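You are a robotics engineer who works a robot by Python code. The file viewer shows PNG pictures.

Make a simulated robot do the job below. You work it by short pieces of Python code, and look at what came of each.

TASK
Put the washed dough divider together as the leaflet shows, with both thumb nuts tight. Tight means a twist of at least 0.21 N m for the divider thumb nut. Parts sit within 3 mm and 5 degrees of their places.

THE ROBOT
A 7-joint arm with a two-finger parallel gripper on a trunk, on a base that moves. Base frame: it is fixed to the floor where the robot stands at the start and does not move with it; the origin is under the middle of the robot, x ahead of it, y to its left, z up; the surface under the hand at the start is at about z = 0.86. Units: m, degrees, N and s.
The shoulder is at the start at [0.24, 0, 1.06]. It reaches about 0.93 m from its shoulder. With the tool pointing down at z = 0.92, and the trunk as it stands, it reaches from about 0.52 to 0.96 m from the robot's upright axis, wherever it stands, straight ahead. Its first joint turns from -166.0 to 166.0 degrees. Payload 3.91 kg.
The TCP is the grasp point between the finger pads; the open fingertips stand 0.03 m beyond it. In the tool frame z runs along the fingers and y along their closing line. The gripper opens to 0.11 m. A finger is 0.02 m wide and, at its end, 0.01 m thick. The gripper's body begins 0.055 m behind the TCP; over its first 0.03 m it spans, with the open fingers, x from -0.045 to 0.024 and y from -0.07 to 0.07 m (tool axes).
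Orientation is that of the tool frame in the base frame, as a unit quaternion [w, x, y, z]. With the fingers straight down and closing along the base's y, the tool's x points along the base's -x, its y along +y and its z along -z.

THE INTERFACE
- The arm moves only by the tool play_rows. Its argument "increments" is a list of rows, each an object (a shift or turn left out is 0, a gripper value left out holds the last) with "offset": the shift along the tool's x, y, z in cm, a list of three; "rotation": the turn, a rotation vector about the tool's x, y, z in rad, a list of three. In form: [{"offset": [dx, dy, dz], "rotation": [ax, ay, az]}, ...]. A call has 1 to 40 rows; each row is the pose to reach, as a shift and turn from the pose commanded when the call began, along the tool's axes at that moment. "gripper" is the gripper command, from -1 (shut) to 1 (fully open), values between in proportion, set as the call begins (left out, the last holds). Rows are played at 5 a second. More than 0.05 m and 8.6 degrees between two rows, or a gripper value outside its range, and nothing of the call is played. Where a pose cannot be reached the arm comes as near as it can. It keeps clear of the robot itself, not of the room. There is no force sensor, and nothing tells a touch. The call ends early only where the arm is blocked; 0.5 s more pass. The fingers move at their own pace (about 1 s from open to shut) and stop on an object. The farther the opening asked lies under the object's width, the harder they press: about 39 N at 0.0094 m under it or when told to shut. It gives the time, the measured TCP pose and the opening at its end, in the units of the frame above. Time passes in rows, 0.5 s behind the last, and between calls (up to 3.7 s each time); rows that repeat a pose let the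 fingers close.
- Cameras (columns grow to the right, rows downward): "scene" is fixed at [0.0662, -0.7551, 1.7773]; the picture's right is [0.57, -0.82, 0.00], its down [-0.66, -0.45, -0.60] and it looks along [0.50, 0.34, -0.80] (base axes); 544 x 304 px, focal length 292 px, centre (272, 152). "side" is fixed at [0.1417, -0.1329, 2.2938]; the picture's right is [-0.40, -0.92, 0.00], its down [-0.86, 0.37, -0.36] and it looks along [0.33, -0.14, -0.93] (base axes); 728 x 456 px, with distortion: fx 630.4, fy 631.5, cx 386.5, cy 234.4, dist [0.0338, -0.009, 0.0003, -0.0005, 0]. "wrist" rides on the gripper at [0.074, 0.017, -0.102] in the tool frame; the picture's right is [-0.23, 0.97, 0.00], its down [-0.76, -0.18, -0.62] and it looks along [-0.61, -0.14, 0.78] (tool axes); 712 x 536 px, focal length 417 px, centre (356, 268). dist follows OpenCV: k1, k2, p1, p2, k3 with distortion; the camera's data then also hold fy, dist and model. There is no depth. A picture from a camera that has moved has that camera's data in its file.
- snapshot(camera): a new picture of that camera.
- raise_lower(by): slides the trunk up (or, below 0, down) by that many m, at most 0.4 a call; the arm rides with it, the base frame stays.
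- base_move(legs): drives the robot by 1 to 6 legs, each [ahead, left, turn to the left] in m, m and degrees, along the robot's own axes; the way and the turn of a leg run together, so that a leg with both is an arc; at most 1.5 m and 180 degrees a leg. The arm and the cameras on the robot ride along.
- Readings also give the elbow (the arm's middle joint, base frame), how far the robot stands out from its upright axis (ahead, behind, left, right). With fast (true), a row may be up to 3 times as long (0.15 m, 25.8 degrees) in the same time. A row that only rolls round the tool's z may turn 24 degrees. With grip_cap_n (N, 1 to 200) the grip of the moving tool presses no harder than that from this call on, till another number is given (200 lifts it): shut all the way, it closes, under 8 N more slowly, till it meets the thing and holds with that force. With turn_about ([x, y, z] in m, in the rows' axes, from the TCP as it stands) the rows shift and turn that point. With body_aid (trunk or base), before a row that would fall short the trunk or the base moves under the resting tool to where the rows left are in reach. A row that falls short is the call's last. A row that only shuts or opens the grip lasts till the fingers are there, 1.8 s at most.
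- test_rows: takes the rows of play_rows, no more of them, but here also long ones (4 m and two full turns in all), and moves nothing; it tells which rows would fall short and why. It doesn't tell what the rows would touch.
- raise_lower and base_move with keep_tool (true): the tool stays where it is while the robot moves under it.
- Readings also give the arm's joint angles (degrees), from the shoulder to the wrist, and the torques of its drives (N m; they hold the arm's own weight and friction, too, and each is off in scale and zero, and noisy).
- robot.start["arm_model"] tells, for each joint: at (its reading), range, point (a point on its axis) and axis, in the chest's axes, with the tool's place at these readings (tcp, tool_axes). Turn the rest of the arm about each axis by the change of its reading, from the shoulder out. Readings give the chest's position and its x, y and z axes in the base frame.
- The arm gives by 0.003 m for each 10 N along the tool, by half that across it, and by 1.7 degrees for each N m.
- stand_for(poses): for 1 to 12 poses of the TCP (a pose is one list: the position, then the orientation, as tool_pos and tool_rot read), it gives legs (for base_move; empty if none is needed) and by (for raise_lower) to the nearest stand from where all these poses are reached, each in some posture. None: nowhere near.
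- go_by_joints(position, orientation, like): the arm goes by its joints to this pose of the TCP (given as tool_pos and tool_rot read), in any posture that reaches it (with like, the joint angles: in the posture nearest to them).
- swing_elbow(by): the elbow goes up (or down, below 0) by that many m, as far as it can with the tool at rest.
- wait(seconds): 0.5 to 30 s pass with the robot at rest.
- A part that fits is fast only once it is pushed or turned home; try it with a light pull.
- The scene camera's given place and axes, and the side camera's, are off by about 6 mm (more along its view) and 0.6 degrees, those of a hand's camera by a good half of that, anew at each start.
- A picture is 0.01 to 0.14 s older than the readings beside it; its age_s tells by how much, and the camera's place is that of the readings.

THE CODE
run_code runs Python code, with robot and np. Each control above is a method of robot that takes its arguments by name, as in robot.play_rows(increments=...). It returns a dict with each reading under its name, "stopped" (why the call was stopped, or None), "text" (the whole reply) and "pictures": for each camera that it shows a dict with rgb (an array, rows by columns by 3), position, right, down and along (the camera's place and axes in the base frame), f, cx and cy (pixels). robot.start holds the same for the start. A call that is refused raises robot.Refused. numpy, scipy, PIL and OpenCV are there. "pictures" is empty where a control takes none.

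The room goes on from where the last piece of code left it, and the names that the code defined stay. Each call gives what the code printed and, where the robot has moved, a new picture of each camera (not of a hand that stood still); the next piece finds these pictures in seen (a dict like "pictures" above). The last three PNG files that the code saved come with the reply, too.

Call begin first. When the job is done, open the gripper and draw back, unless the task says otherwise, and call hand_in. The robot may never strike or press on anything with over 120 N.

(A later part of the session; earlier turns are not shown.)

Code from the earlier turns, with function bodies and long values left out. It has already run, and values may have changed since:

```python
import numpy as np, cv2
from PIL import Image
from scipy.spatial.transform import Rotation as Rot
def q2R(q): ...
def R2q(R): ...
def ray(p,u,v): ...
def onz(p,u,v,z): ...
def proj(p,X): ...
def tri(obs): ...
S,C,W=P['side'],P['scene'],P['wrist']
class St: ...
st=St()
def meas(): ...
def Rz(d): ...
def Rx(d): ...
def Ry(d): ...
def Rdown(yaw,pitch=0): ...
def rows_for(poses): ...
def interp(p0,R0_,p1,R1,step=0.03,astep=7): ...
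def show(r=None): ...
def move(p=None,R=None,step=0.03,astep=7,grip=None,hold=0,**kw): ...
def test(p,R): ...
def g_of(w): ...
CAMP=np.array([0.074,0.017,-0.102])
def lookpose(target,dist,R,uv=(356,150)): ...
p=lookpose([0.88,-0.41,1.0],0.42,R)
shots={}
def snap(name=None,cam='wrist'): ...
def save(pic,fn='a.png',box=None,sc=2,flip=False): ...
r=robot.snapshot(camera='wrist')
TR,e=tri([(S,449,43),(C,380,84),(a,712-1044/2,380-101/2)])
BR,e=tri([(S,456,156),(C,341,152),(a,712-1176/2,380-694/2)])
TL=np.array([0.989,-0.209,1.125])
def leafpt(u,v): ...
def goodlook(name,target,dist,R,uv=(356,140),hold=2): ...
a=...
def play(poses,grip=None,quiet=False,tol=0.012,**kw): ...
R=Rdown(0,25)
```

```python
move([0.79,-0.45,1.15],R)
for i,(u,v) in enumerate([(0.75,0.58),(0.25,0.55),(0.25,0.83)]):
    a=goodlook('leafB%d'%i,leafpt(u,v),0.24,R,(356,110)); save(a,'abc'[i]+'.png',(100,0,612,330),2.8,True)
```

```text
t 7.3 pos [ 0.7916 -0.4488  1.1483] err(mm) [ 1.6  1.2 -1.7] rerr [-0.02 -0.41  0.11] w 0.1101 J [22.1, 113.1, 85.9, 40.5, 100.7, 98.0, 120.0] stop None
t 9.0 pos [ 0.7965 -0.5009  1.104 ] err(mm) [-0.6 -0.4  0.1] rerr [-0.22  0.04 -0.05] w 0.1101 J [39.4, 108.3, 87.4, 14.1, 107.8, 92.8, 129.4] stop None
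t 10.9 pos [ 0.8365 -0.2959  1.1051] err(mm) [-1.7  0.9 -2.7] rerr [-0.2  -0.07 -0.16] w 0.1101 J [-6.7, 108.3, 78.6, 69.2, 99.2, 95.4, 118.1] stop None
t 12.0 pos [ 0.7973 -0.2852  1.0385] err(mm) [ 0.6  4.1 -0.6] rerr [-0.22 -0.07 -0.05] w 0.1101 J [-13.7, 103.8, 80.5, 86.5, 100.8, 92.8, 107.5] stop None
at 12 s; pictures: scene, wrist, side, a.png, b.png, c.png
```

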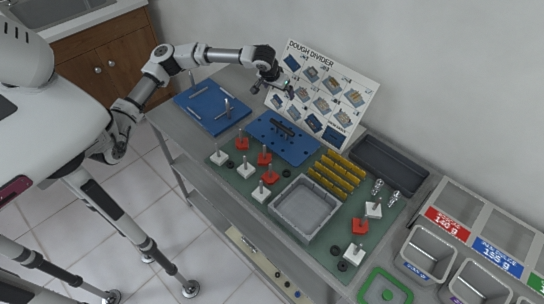

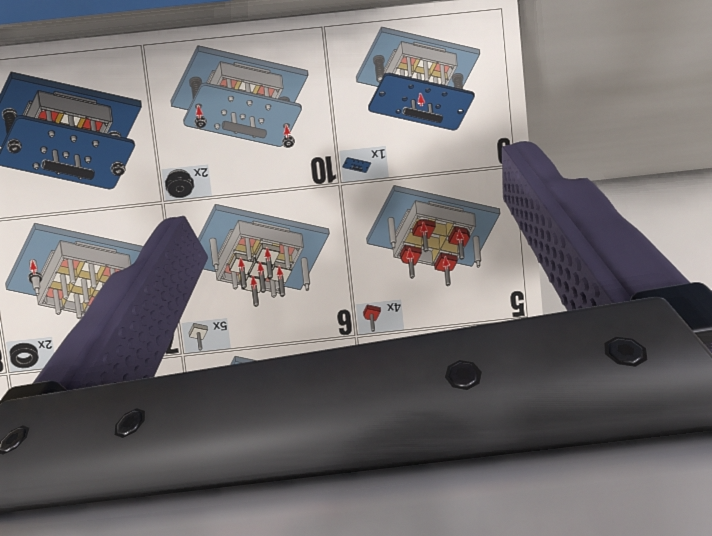

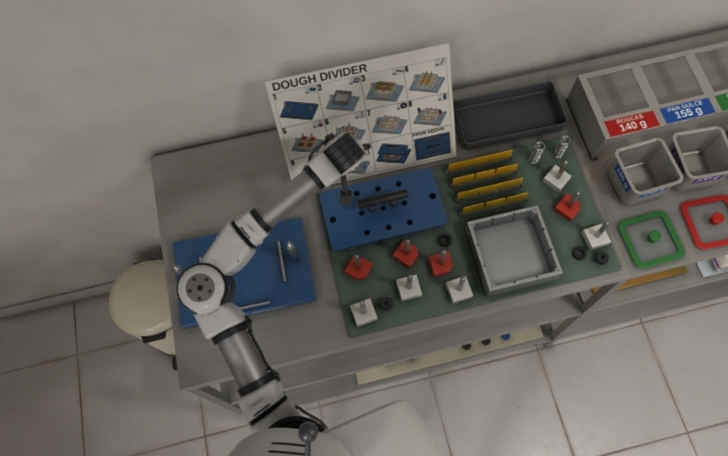

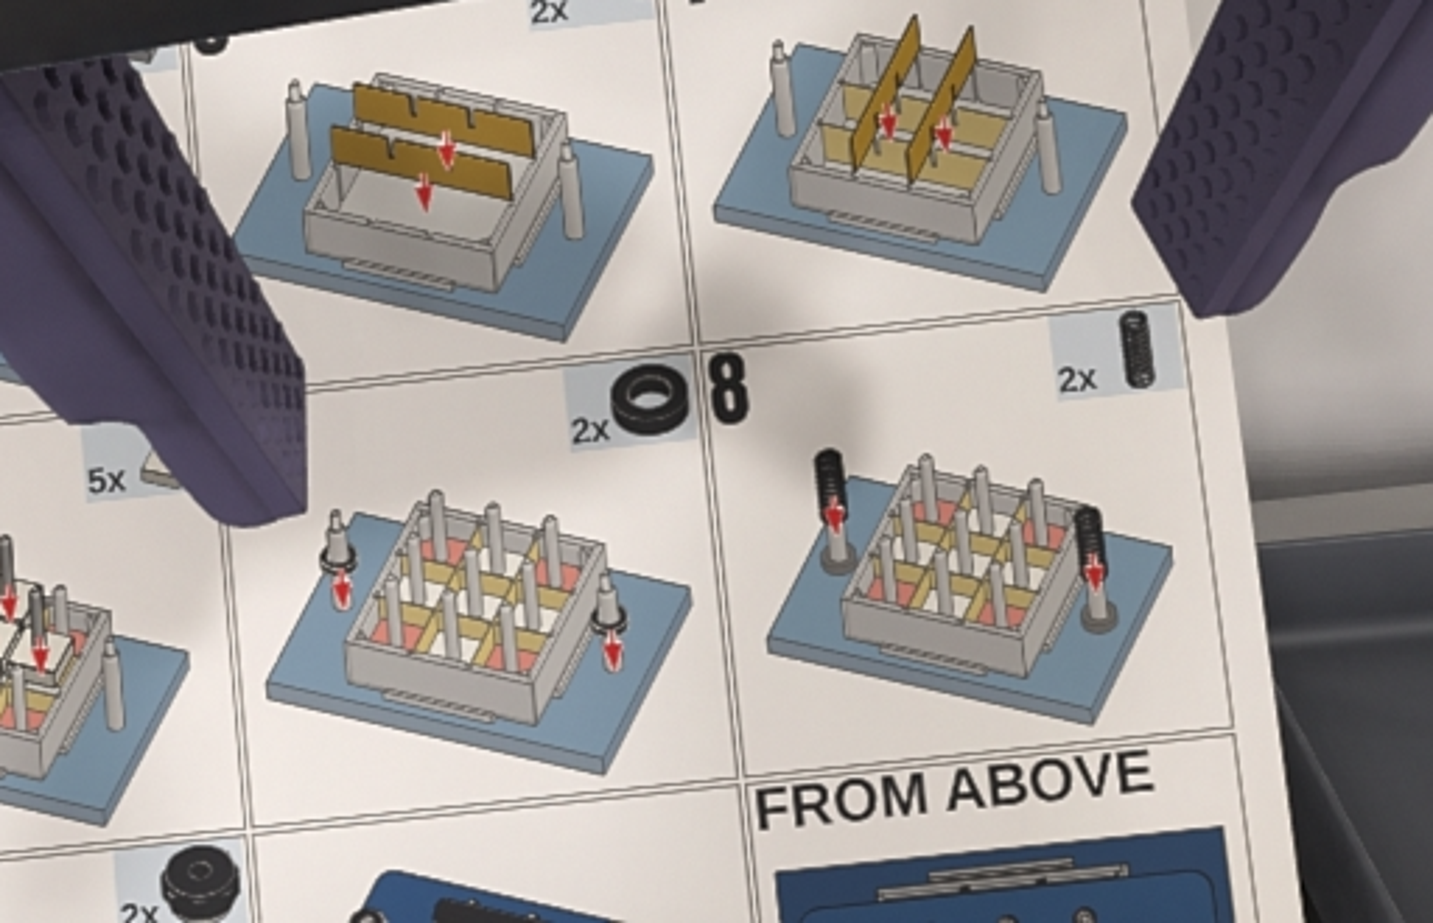

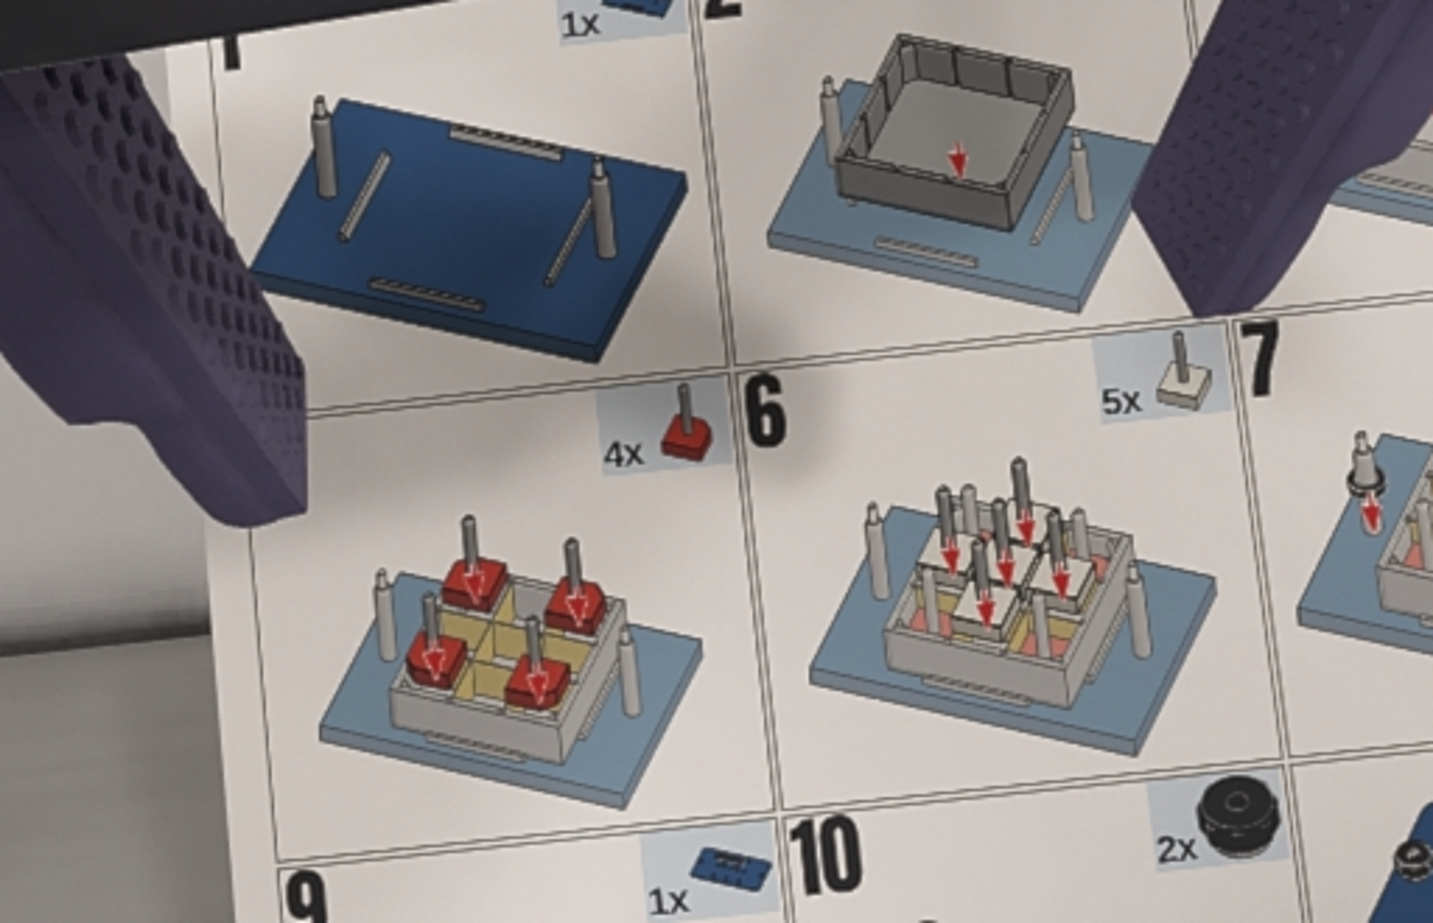

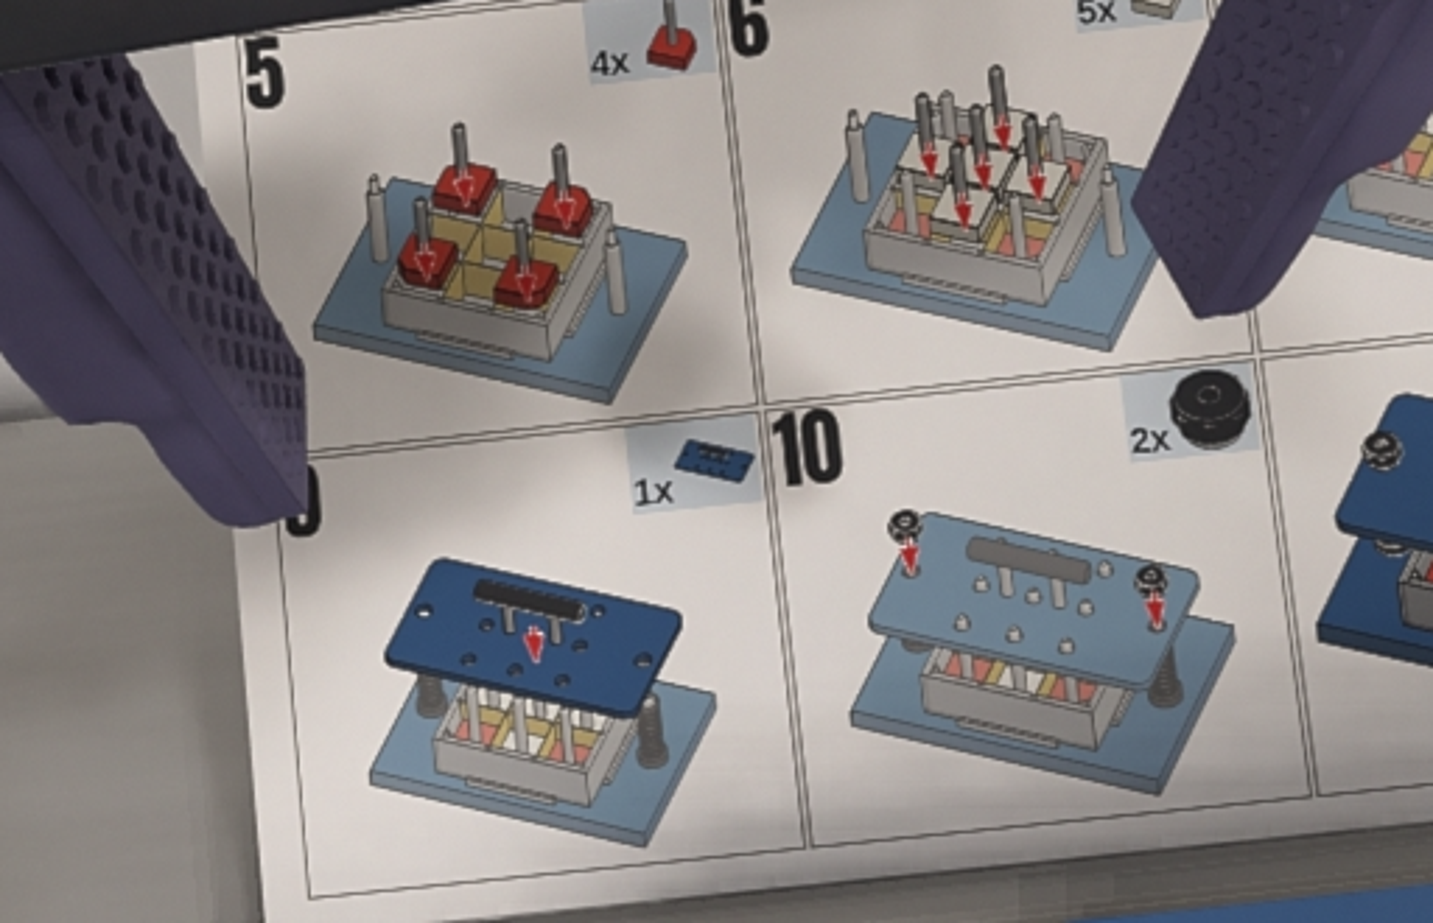

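```python
a=goodlook('leafC',leafpt(0.75,0.85),0.24,R,(356,110)); save(a,'a.png',(100,0,612,330),2.8,True)
S2=seen['side']; C2=seen['scene']
for n,uv in dict(f1=(190,289),f2=(113,297),f3=(148,257)).items(): print(n,onz(C2,*uv,0.0))
for n,uv in dict(postL=(190,282),postR=(291,255),spr1=(535,161),spr2=(559,156),w1=(557,179),r1=(568,208),w2=(596,238),ring1=(579,253),nut1=(602,257),ring2=(444,241),nut2=(385,303),w3=(363,312),w4=(409,287),w5=(459,290),r2=(358,267),r3=(405,253),r4=(441,263),pan=(515,250),bl1=(481,163),bl4=(496,206),lid=(384,208)).items(): print(n,onz(S2,*uv,0.875))
save(S2,'b.png',(150,120,650,350),3)
```

```text
t 14.0 pos [ 0.7554 -0.4921  1.0368] err(mm) [-1.6  1.2 -0.8] rerr [-0.14  0.04  0.09] w 0.1101 J [20.8, 104.7, 87.7, 54.3, 103.6, 93.7, 106.6] stop None
f1 [ 0.1146 -0.1605  0.    ]
f2 [-0.1577  0.1629  0.    ]
f3 [0.101  0.1732 0.    ]
postL [0.72   0.1173 0.875 ]
postR [ 0.6891 -0.1218  0.875 ]
spr1 [ 0.6802 -0.7741  0.875 ]
spr2 [ 0.6686 -0.8363  0.875 ]
w1 [ 0.6139 -0.8004  0.875 ]
r1 [ 0.534  -0.7867  0.875 ]
w2 [ 0.4387 -0.8095  0.875 ]
ring1 [ 0.4215 -0.7532  0.875 ]
nut1 [ 0.3912 -0.798   0.875 ]
ring2 [ 0.5765 -0.4716  0.875 ]
nut2 [ 0.4922 -0.2807  0.875 ]
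w3 [ 0.4928 -0.2258  0.875 ]
w4 [ 0.5052 -0.3474  0.875 ]
w5 [ 0.4523 -0.4515  0.875 ]
r2 [ 0.5979 -0.2568  0.875 ]
r3 [ 0.5858 -0.3731  0.875 ]
r4 [ 0.529  -0.4412  0.875 ]
pan [ 0.4885 -0.6173  0.875 ]
bl1 [ 0.7293 -0.6468  0.875 ]
bl4 [ 0.6087 -0.6278  0.875 ]
lid [ 0.713  -0.3733  0.875 ]
at 14 s; pictures: scene, wrist, side, a.png, b.png
```

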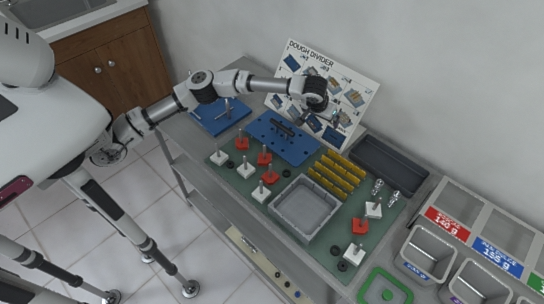

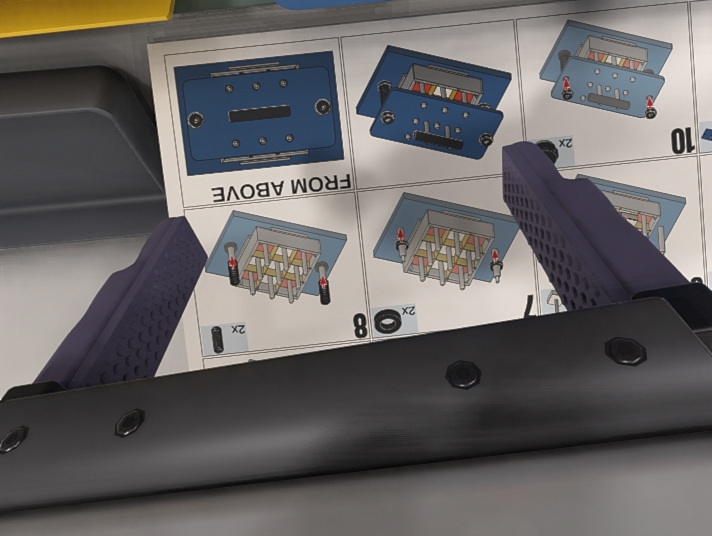

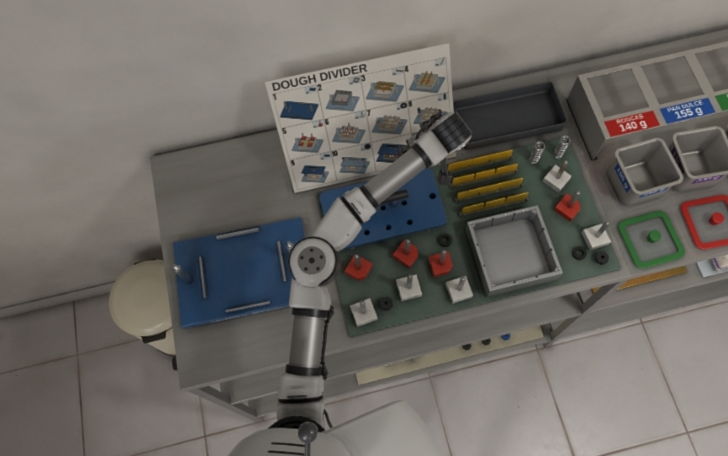

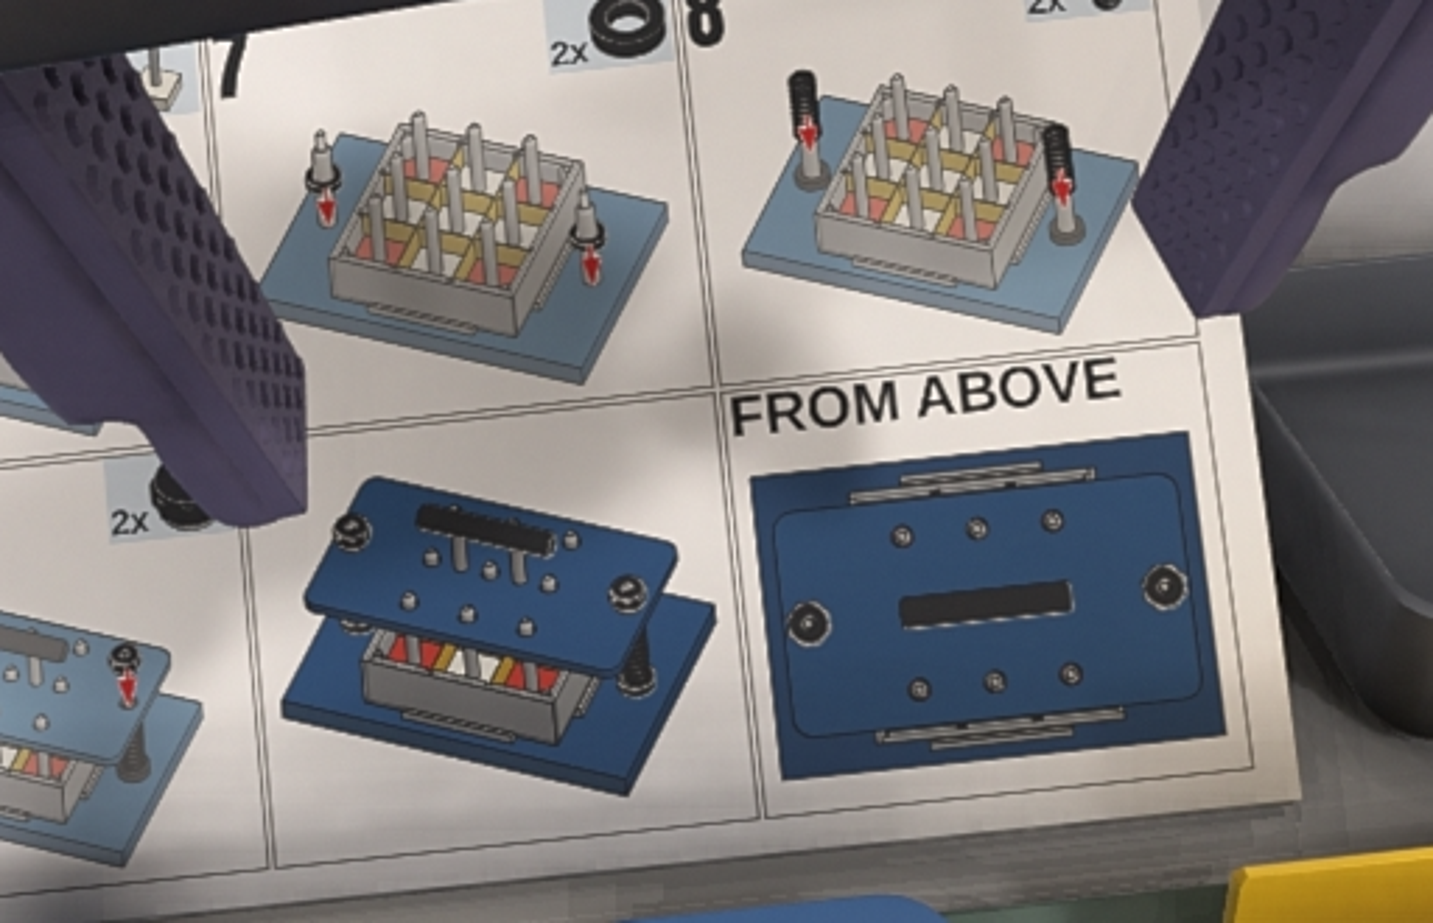

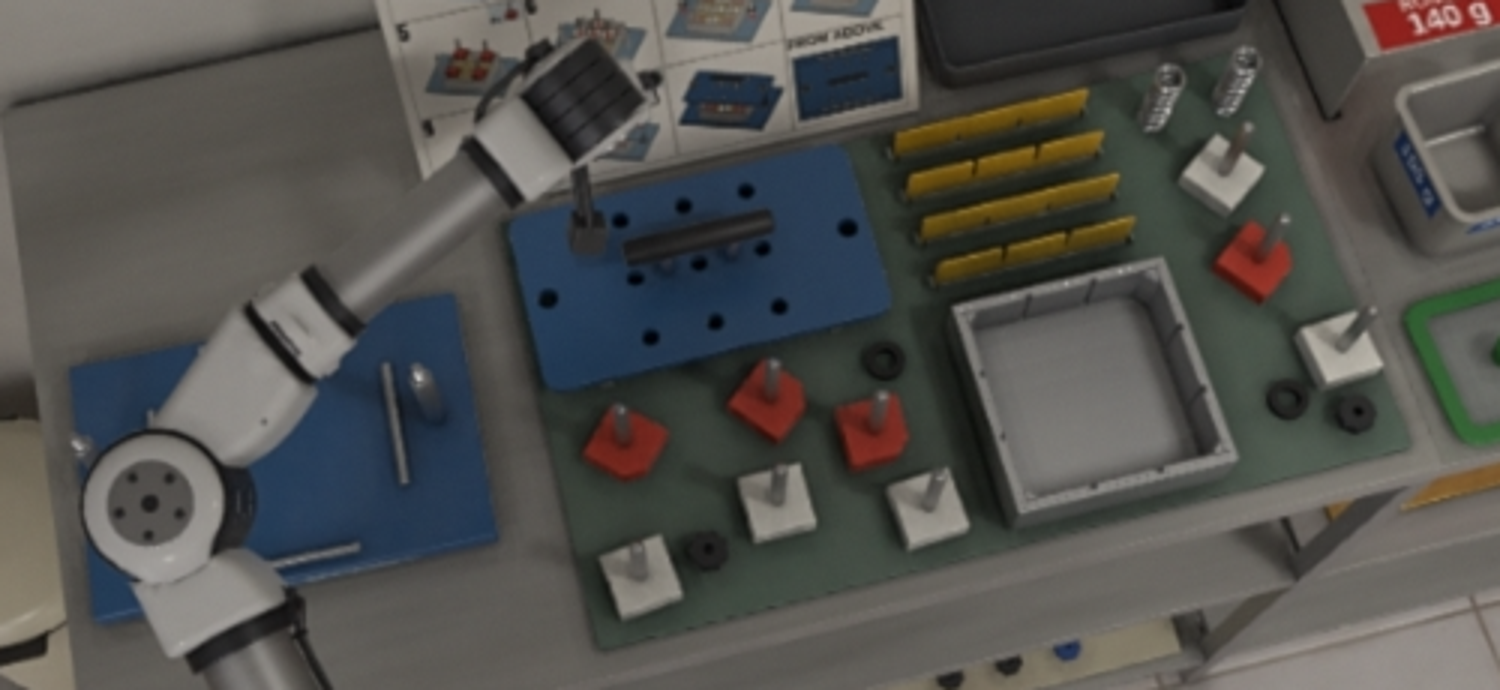

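```python
move([0.65,-0.40,1.12],Rdown(-10))
def P7(p,R): return [float(x) for x in p]+R2q(R)
pts=[(0.72,0.125,1.04),(0.72,0.125,0.90),(0.668,-0.836,0.92),(0.668,-0.836,1.02),(0.39,-0.80,0.89),(0.49,-0.226,0.92),(0.45,-0.45,0.92),(0.80,0.0,1.0),(0.73,-0.647,0.9),(0.42,-0.6,0.9)]
r=robot.stand_for(poses=[P7(p,Rdown(-10)) for p in pts]); print(r['text'])
AM=robot.start['arm_model']
def fk(J,all=False):
    T=np.eye(4); pts=[]
    for i in range(7):
        ax=np.array(AM['axis'][i]); ax=ax/np.linalg.norm(ax); pt=np.array(AM['point'][i])
        pts.append((T@np.r_[pt,1])[:3])
        Ri=Rot.from_rotvec(ax*np.radians(J[i]-AM['at'][i])).as_matrix()
        Ti=np.eye(4); Ti[:3,:3]=Ri; Ti[:3,3]=pt-Ri@pt; T=T@Ti
    p=(T@np.r_[AM['tcp'],1])[:3]; R=T[:3,:3]@np.array(AM['tool_axes']).T
    return (p,R,pts) if all else (p,R)
def fkw(r=None):
    r=r or st.r; p,R=fk(r['joint angles']); A=np.array(r['chest axes']).T
    return np.array(r['chest position'])+A@p, A@R
print(fkw()[0],meas()[0],st.p)
print(st.r['text'])
```

```text
t 15.6 pos [ 0.6501 -0.397   1.1192] err(mm) [ 0.1  3.  -0.8] rerr [-0.25 -0.21  0.36] w 0.1101 J [6.6, 108.8, 73.2, 70.3, 77.0, 111.3, 107.5] stop None
legs: None
by: None
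[ 0.6514 -0.3973  1.1197] [ 0.6501 -0.397   1.1192] [ 0.65 -0.4   1.12]
time_s: 15.6
tool_pos: [0.6501, -0.397, 1.1192]
tool_rot: [0.002, 0.084, 0.996, -0.002]
width: 0.1101
joint angles: [6.6, 108.8, 73.2, 70.3, 77.0, 111.3, 107.5]
joint torques: [0.44, 17.95, -6.79, -1.36, -0.07, 0.13, 0.1]
elbow: [0.5713, -0.0696, 1.1876]
joints allow a turn about the tool's z of: [60.0, -280.0]
trunk travel left (down, up): [-0.575, 0.107]
robot x, y, heading: [-0.0015, 0.0018, 0.1]
stands out: [0.698, 0.34, 0.34, 0.468]
chest position: [0.1404, -0.0, 1.0598]
chest axes: [[1.0, 0.0, 0.0], [0.0, 1.0, 0.0001], [0.0, -0.0001, 1.0]]
at 16 s; pictures: scene, wrist, side
```

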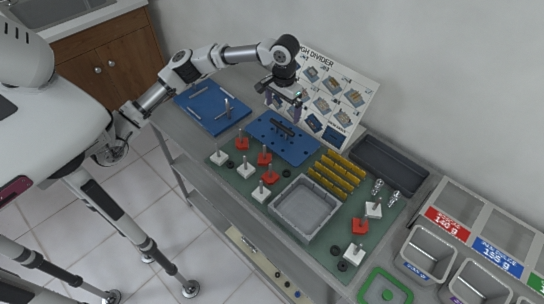

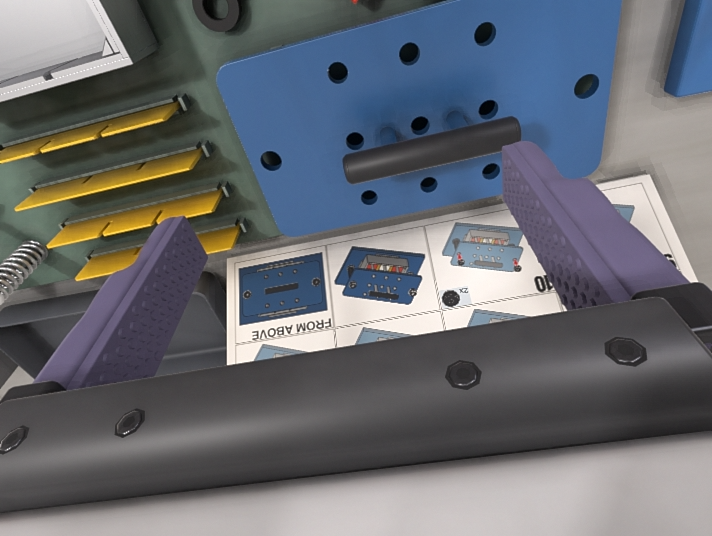

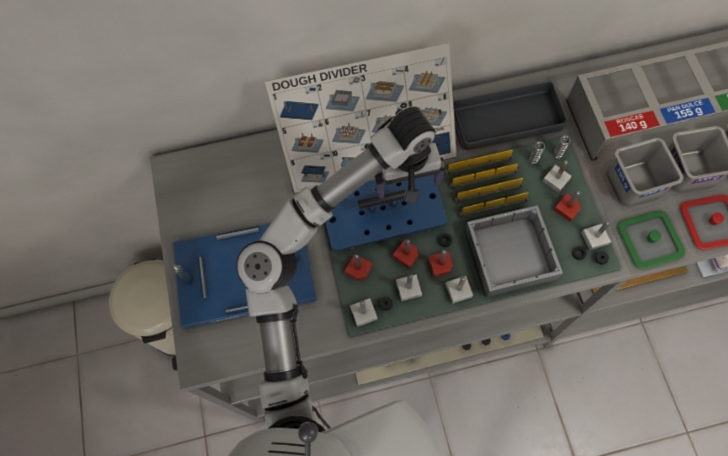

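```python
def sf(pts,yaw=-10):
    return robot.stand_for(poses=[P7(p,Rdown(yaw)) for p in pts])['text'].replace('\n',' ')
print(sf([pts[0],pts[1],pts[2],pts[3]]))
print(sf([pts[0],pts[1],pts[2],pts[3],pts[5]]))
print(sf([pts[0],pts[1],pts[2],pts[3],pts[6]]))
print(sf([pts[0],pts[1],pts[8],pts[5],pts[6],pts[4]]))
from scipy.optimize import least_squares
lo=np.array([a for a,b in AM['range']]); hi=np.array([b for a,b in AM['range']])
def ik(p,R,J0,wreg=1e-4):
    def f(J):
        q,Q=fk(J); return np.r_[(q-p)*10,Rot.from_matrix(Q@R.T).as_rotvec(),wreg*(J-J0)]
    s=least_squares(f,np.clip(J0,lo+1,hi-1),bounds=(lo,hi)); return s.x,np.linalg.norm(f(s.x)[:6])
for base,h in [((-0.03,-0.29),-10),((-0.03,-0.33),0),((0.0,-0.2),-30)]:
    A=Rz(h); ch=np.array([*base,1.06])+A@[0.141,0,0]
    print(base,h)
    for p in pts:
        J,e=ik(A.T@(np.array(p)-ch),A.T@Rdown(-10),np.array(st.r['joint angles']))
        print('  ',p,np.round(J),round(e,4))
```

```text
legs: [[0.0, -0.375, 0.0], [0.0, 0.0, 15.0]] by: 0.1
legs: [[0.0, -0.375, 0.0], [0.0, 0.0, 15.0]] by: 0.1
legs: None by: None
legs: [[0.0, -0.225, 0.0], [0.0, 0.0, -15.0]] by: 0.0
(-0.03, -0.29) -10
   (0.72, 0.125, 1.04) [-84. 106.  86.  67.  90.  89. 172.] 0.5456
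   (0.72, 0.125, 0.9) [-84. 103. 102.  72.  90.  74. 172.] 0.4631
   (0.668, -0.836, 0.92) [ 13.  94.  86.  48.  90.  96. 118.] 0.0
   (0.668, -0.836, 1.02) [ 18. 102.  83.  39.  87. 103. 122.] 0.0001
   (0.39, -0.8, 0.89) [  7.  91.  86. 103.  88.  94.  70.] 0.0
   (0.49, -0.226, 0.92) [-96.  75.  71. 141.  85. 113. 137.] 0.0001
   (0.45, -0.45, 0.92) [-55.  86.  74. 146.  79. 102.  89.] 0.0001
   (0.8, 0.0, 1.0) [-70. 101.  84.  63.  90.  93. 172.] 0.3294
   (0.73, -0.647, 0.9) [-17.  92.  85.  76.  90.  95. 121.] 0.0
   (0.42, -0.6, 0.9) [-25.  91.  82. 134.  84.  95.  71.] 0.0001
(-0.03, -0.33) 0
   (0.72, 0.125, 1.04) [-75. 106.  85.  68.  90.  90. 172.] 0.5379
   (0.72, 0.125, 0.9) [-75. 103. 102.  73.  90.  75. 172.] 0.4561
   (0.668, -0.836, 0.92) [ 23.  94.  86.  49.  90.  96. 118.] 0.0
   (0.668, -0.836, 1.02) [ 28. 102.  84.  40.  87. 103. 122.] 0.0001
   (0.39, -0.8, 0.89) [ 18.  91.  86. 103.  88.  93.  69.] 0.0
   (0.49, -0.226, 0.92) [-87.  77.  72. 141.  84. 112. 137.] 0.0001
   (0.45, -0.45, 0.92) [-45.  88.  75. 146.  79. 100.  88.] 0.0
   (0.8, 0.0, 1.0) [-61. 101.  84.  63.  90.  94. 172.] 0.3194
   (0.73, -0.647, 0.9) [ -7.  92.  85.  76.  89.  95. 120.] 0.0
   (0.42, -0.6, 0.9) [-15.  92.  83. 134.  84.  94.  70.] 0.0
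(0.0, -0.2) -30
   (0.72, 0.125, 1.04) [-104.  105.   84.   68.   90.   91.  172.] 0.5174
   (0.72, 0.125, 0.9) [-105.  102.  101.   74.   90.   76.  172.] 0.4377
   (0.668, -0.836, 0.92) [ -4.  94.  86.  44.  90.  96. 119.] 0.0
   (0.668, -0.836, 1.02) [  1. 102.  84.  33.  88. 104. 124.] 0.0001
   (0.39, -0.8, 0.89) [-11.  91.  85. 101.  88.  94.  70.] 0.0
   (0.49, -0.226, 0.92) [-114.   74.   70.  142.   85.  115.  134.] 0.0001
   (0.45, -0.45, 0.92) [-72.  83.  74. 145.  80. 105.  86.] 0.0001
   (0.8, 0.0, 1.0) [-90. 101.  83.  63.  90.  94. 172.] 0.3018
   (0.73, -0.647, 0.9) [-35.  91.  85.  74.  90.  95. 121.] 0.0
   (0.42, -0.6, 0.9) [-43.  90.  82. 133.  85.  96.  70.] 0.0001
at 16 s; pictures: scene, wrist, side
```

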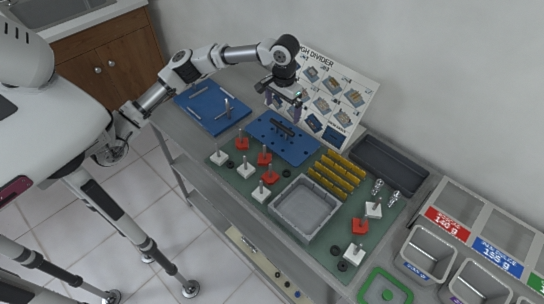

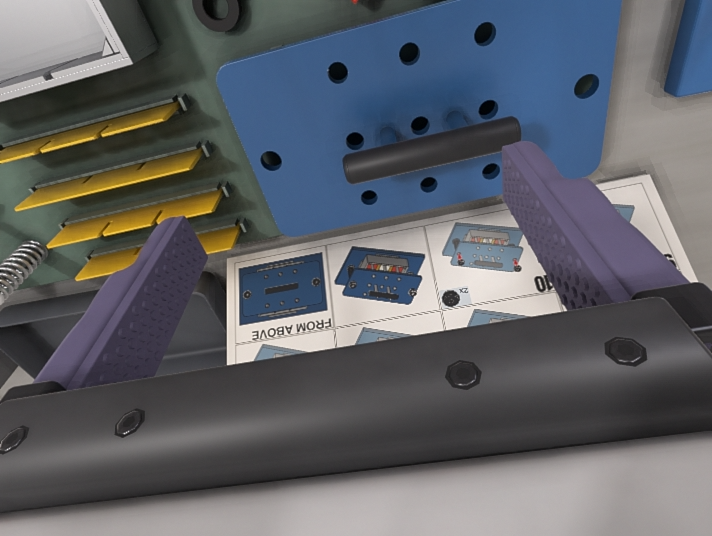

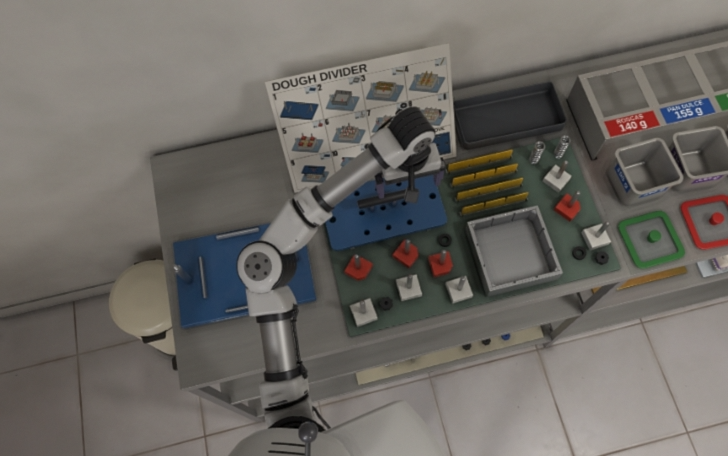

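```python
move([0.62,-0.05,1.17],Rdown(40))
r=robot.base_move(legs=[[-0.015,-0.24,0],[0,0,-15]]); st.r=r; print(r['text']); st.p,st.R=meas()
```

```text
t 18.5 pos [ 0.6166 -0.0486  1.1698] err(mm) [-3.4  1.4 -0.2] rerr [-0.19  0.18  0.13] w 0.1101 J [-53.0, 113.5, 57.1, 105.4, 55.9, 111.8, 73.8] stop None
time_s: 22.0
tool_pos: [0.5663, -0.452, 1.1695]
tool_rot: [-0.001, -0.215, 0.977, 0.0]
width: 0.1101
joint angles: [-52.9, 113.6, 57.2, 105.4, 55.9, 111.9, 73.7]
joint torques: [0.13, 11.51, -6.9, -3.81, -0.03, -0.09, 0.12]
elbow: [0.4881, -0.1321, 1.2223]
trunk travel left (down, up): [-0.575, 0.107]
robot x, y, heading: [-0.0151, -0.2479, -15.1]
stands out: [0.67, 0.34, 0.34, 0.34]
chest position: [0.1207, -0.2812, 1.0594]
chest axes: [[0.9653, -0.2612, 0.0], [0.2612, 0.9653, -0.0002], [0.0001, 0.0002, 1.0]]
at 22 s; pictures: scene, wrist, side
```

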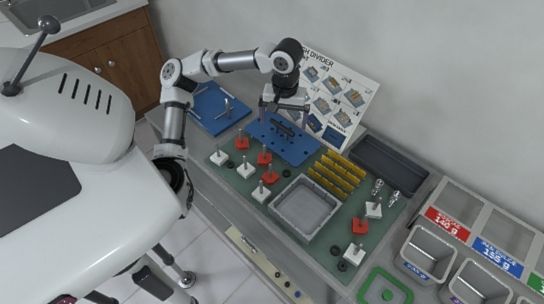

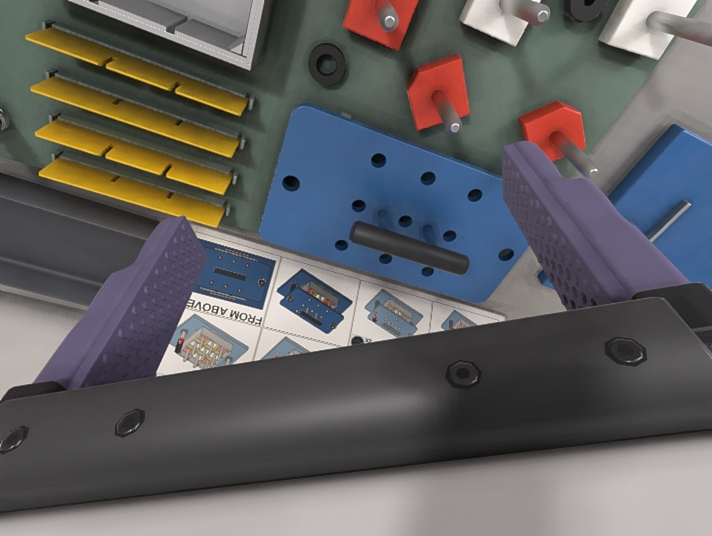

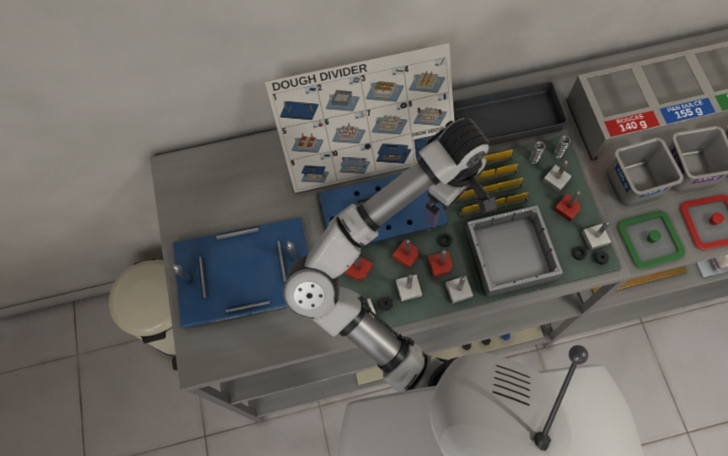

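```python
st.log=[]
_play=play
def play(poses,grip=None,quiet=False,tol=0.012,**kw):
    for i in range(0,len(poses),40):
        ch=poses[i:i+40]
        a=dict(increments=rows_for(ch),**kw)
        if grip is not None: a['gripper']=float(grip)
        r=robot.play_rows(**a); st.r=r
        st.p,st.R=ch[-1][0].copy(),ch[-1][1].copy()
        if r['stopped'] or 'short' in r['text'] or np.linalg.norm(meas()[0]-st.p)>tol:
            print('STOPPED',r['text']); st.p,st.R=meas(); st.log=[]; raise RuntimeError('stopped')
    st.log.append(dict(cp=st.p.copy(),cR=st.R.copy(),mp=meas()[0],mR=meas()[1],J=np.array(r['joint angles']),tq=np.array(r['joint torques']),ch=np.array(r['chest position']),A=np.array(r['chest axes']).T))
    if not quiet: show()
    return r
def snap(name=None,cam='wrist'):
    r=robot.snapshot(camera=cam); pic=dict(r['pictures'][cam])
    pic.update(mp=meas()[0],mR=meas()[1],width=st.r['width'],cp=st.p.copy(),cR=st.R.copy(),J=np.array(st.r['joint angles']),ch=np.array(st.r['chest position']),A=np.array(st.r['chest axes']).T)
    if name: shots[name]=pic
    return pic
LID=np.array([0.705,-0.373,0.87])
views=[(25,0,0.30),(-10,0,0.27),(-10,-12,0.30),(-45,0,0.28),(-10,10,0.33),(20,-10,0.26),(55,0,0.28),(80,-10,0.30),(80,8,0.33),(115,0,0.29),(150,-5,0.30),(175,-12,0.30),(215,-8,0.30),(250,0,0.30)]
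for y,pt,d in views:
    R=Rdown(y,pt); p=lookpose(LID,d,R,(350,130)); print(y,p,p+R@CAMP)
```

```text
25 [ 0.6772 -0.3742  1.0496] [ 0.603  -0.39    1.1516]
-10 [ 0.6909 -0.3625  1.0214] [ 0.621  -0.3329  1.1234]
-10 [ 0.7189 -0.3646  1.051 ] [ 0.6714 -0.339   1.1662]
-45 [ 0.6978 -0.3533  1.0308] [ 0.6575 -0.289   1.1328]
-10 [ 0.6372 -0.3474  1.0684] [ 0.551  -0.3149  1.156 ]
20 [ 0.7143 -0.3622  1.012 ] [ 0.6567 -0.3651  1.1253]
55 [ 0.6869 -0.3835  1.0308] [ 0.6305 -0.4344  1.1328]
80 [ 0.6955 -0.3653  1.0513] [ 0.6692 -0.4167  1.1646]
80 [ 0.6806 -0.4339  1.0708] [ 0.6487 -0.5171  1.1615]
115 [ 0.7056 -0.3974  1.0402] [ 0.7215 -0.4716  1.1422]
150 [ 0.7083 -0.3872  1.0512] [ 0.7559 -0.4343  1.1592]
175 [ 0.6919 -0.3826  1.051 ] [ 0.7414 -0.404   1.1662]
215 [ 0.7115 -0.3815  1.0514] [ 0.7696 -0.3615  1.1627]
250 [ 0.7238 -0.3525  1.0496] [ 0.7651 -0.2888  1.1516]
at 22 s; pictures: none, as the robot has not moved
```

```python
for i,(y,pt,d) in enumerate(views):
    R=Rdown(y,pt); p=lookpose(LID,d,R,(350,130))
    move(p,R,hold=3); snap('cal%d'%i)
def mosaic(ims,cols=3,sc=0.7,fn='a.png',box=(0,0,712,380)):
    T=[Image.fromarray(i['rgb'] if isinstance(i,dict) else i).crop(box) for i in ims]
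    w,h=int(T[0].width*sc),int(T[0].height*sc); rows=(len(T)+cols-1)//cols
    M=Image.new('RGB',(w*cols,h*rows))
    for k,t in enumerate(T): M.paste(t.resize((w,h),Image.BICUBIC),((k%cols)*w,(k//cols)*h))
    M.save(fn)
mosaic([shots['cal%d'%i] for i in range(14)])
```

```text
t 24.0 pos [ 0.6792 -0.3742  1.0493] err(mm) [ 2.  -0.  -0.3] rerr [-0.14  0.09 -0.18] w 0.1101 J [-61.2, 106.5, 74.1, 102.6, 69.9, 101.3, 94.4] stop None
t 25.7 pos [ 0.6911 -0.3618  1.0202] err(mm) [ 0.2  0.7 -1.2] rerr [ 0.23 -0.02  0.13] w 0.1101 J [-61.8, 103.6, 76.4, 102.5, 73.5, 100.0, 131.0] stop None
t 26.8 pos [ 0.7181 -0.3648  1.0497] err(mm) [-0.8 -0.2 -1.3] rerr [-0.03 -0.13 -0.03] w 0.1101 J [-53.3, 108.9, 81.8, 84.7, 63.7, 108.4, 138.6] stop None
t 28.7 pos [ 0.6979 -0.3548  1.0309] err(mm) [ 0.1 -1.5  0.1] rerr [-0.11  0.04  0.08] w 0.1101 J [-62.0, 104.1, 75.5, 100.4, 73.0, 101.2, 168.0] stop None
t 30.6 pos [ 0.6368 -0.3477  1.0694] err(mm) [-0.4 -0.3  1. ] rerr [0.17 0.09 0.23] w 0.1101 J [-73.4, 109.4, 67.8, 116.0, 70.6, 94.3, 126.8] stop None
t 32.5 pos [ 0.7149 -0.365   1.0113] err(mm) [ 0.6 -2.8 -0.7] rerr [0.11 0.16 0.1 ] w 0.1101 J [-57.7, 107.1, 84.1, 90.7, 63.2, 99.0, 108.7] stop None
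t 34.4 pos [ 0.6871 -0.3838  1.0308] err(mm) [ 0.2 -0.3 -0. ] rerr [-0.   -0.   -0.23] w 0.1101 J [-60.5, 110.6, 80.3, 102.0, 67.8, 94.7, 65.8] stop None
t 35.9 pos [ 0.6951 -0.3654  1.0511] err(mm) [-0.4 -0.1 -0.2] rerr [-0.01  0.17 -0.2 ] w 0.1101 J [-65.3, 109.9, 78.2, 98.6, 60.7, 91.4, 47.5] stop None
t 37.2 pos [ 0.6781 -0.435   1.0709] err(mm) [-2.5 -1.1  0.1] rerr [ 0.03 -0.35 -0.19] w 0.1101 J [-50.7, 117.9, 81.6, 97.5, 66.1, 100.2, 35.8] stop None
t 39.1 pos [ 0.7057 -0.3968  1.0395] err(mm) [ 0.1  0.6 -0.7] rerr [0.   0.   0.32] w 0.1101 J [-57.2, 112.7, 82.1, 97.1, 66.5, 94.5, 7.2] stop None
t 41.0 pos [ 0.7082 -0.3868  1.0509] err(mm) [-0.1  0.4 -0.3] rerr [0.12 0.34 0.06] w 0.1101 J [-59.9, 109.9, 77.6, 99.3, 70.3, 94.1, -28.1] stop None
t 42.5 pos [ 0.6921 -0.3824  1.0511] err(mm) [0.2 0.2 0.1] rerr [ 0.07 -0.06 -0.06] w 0.1101 J [-64.5, 110.4, 75.2, 108.5, 76.1, 90.4, -57.6] stop None
t 44.4 pos [ 0.7107 -0.381   1.0521] err(mm) [-0.8  0.5  0.7] rerr [-0.06 -0.2   0.11] w 0.1101 J [-58.6, 112.5, 79.3, 99.9, 74.0, 96.5, -94.1] stop None
t 46.3 pos [ 0.7244 -0.353   1.0502] err(mm) [ 0.6 -0.5  0.6] rerr [-0.03 -0.16  0.05] w 0.1101 J [-60.5, 111.9, 81.5, 93.5, 67.5, 96.5, -121.2] stop None
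at 46 s; pictures: scene, wrist, side, a.png
```

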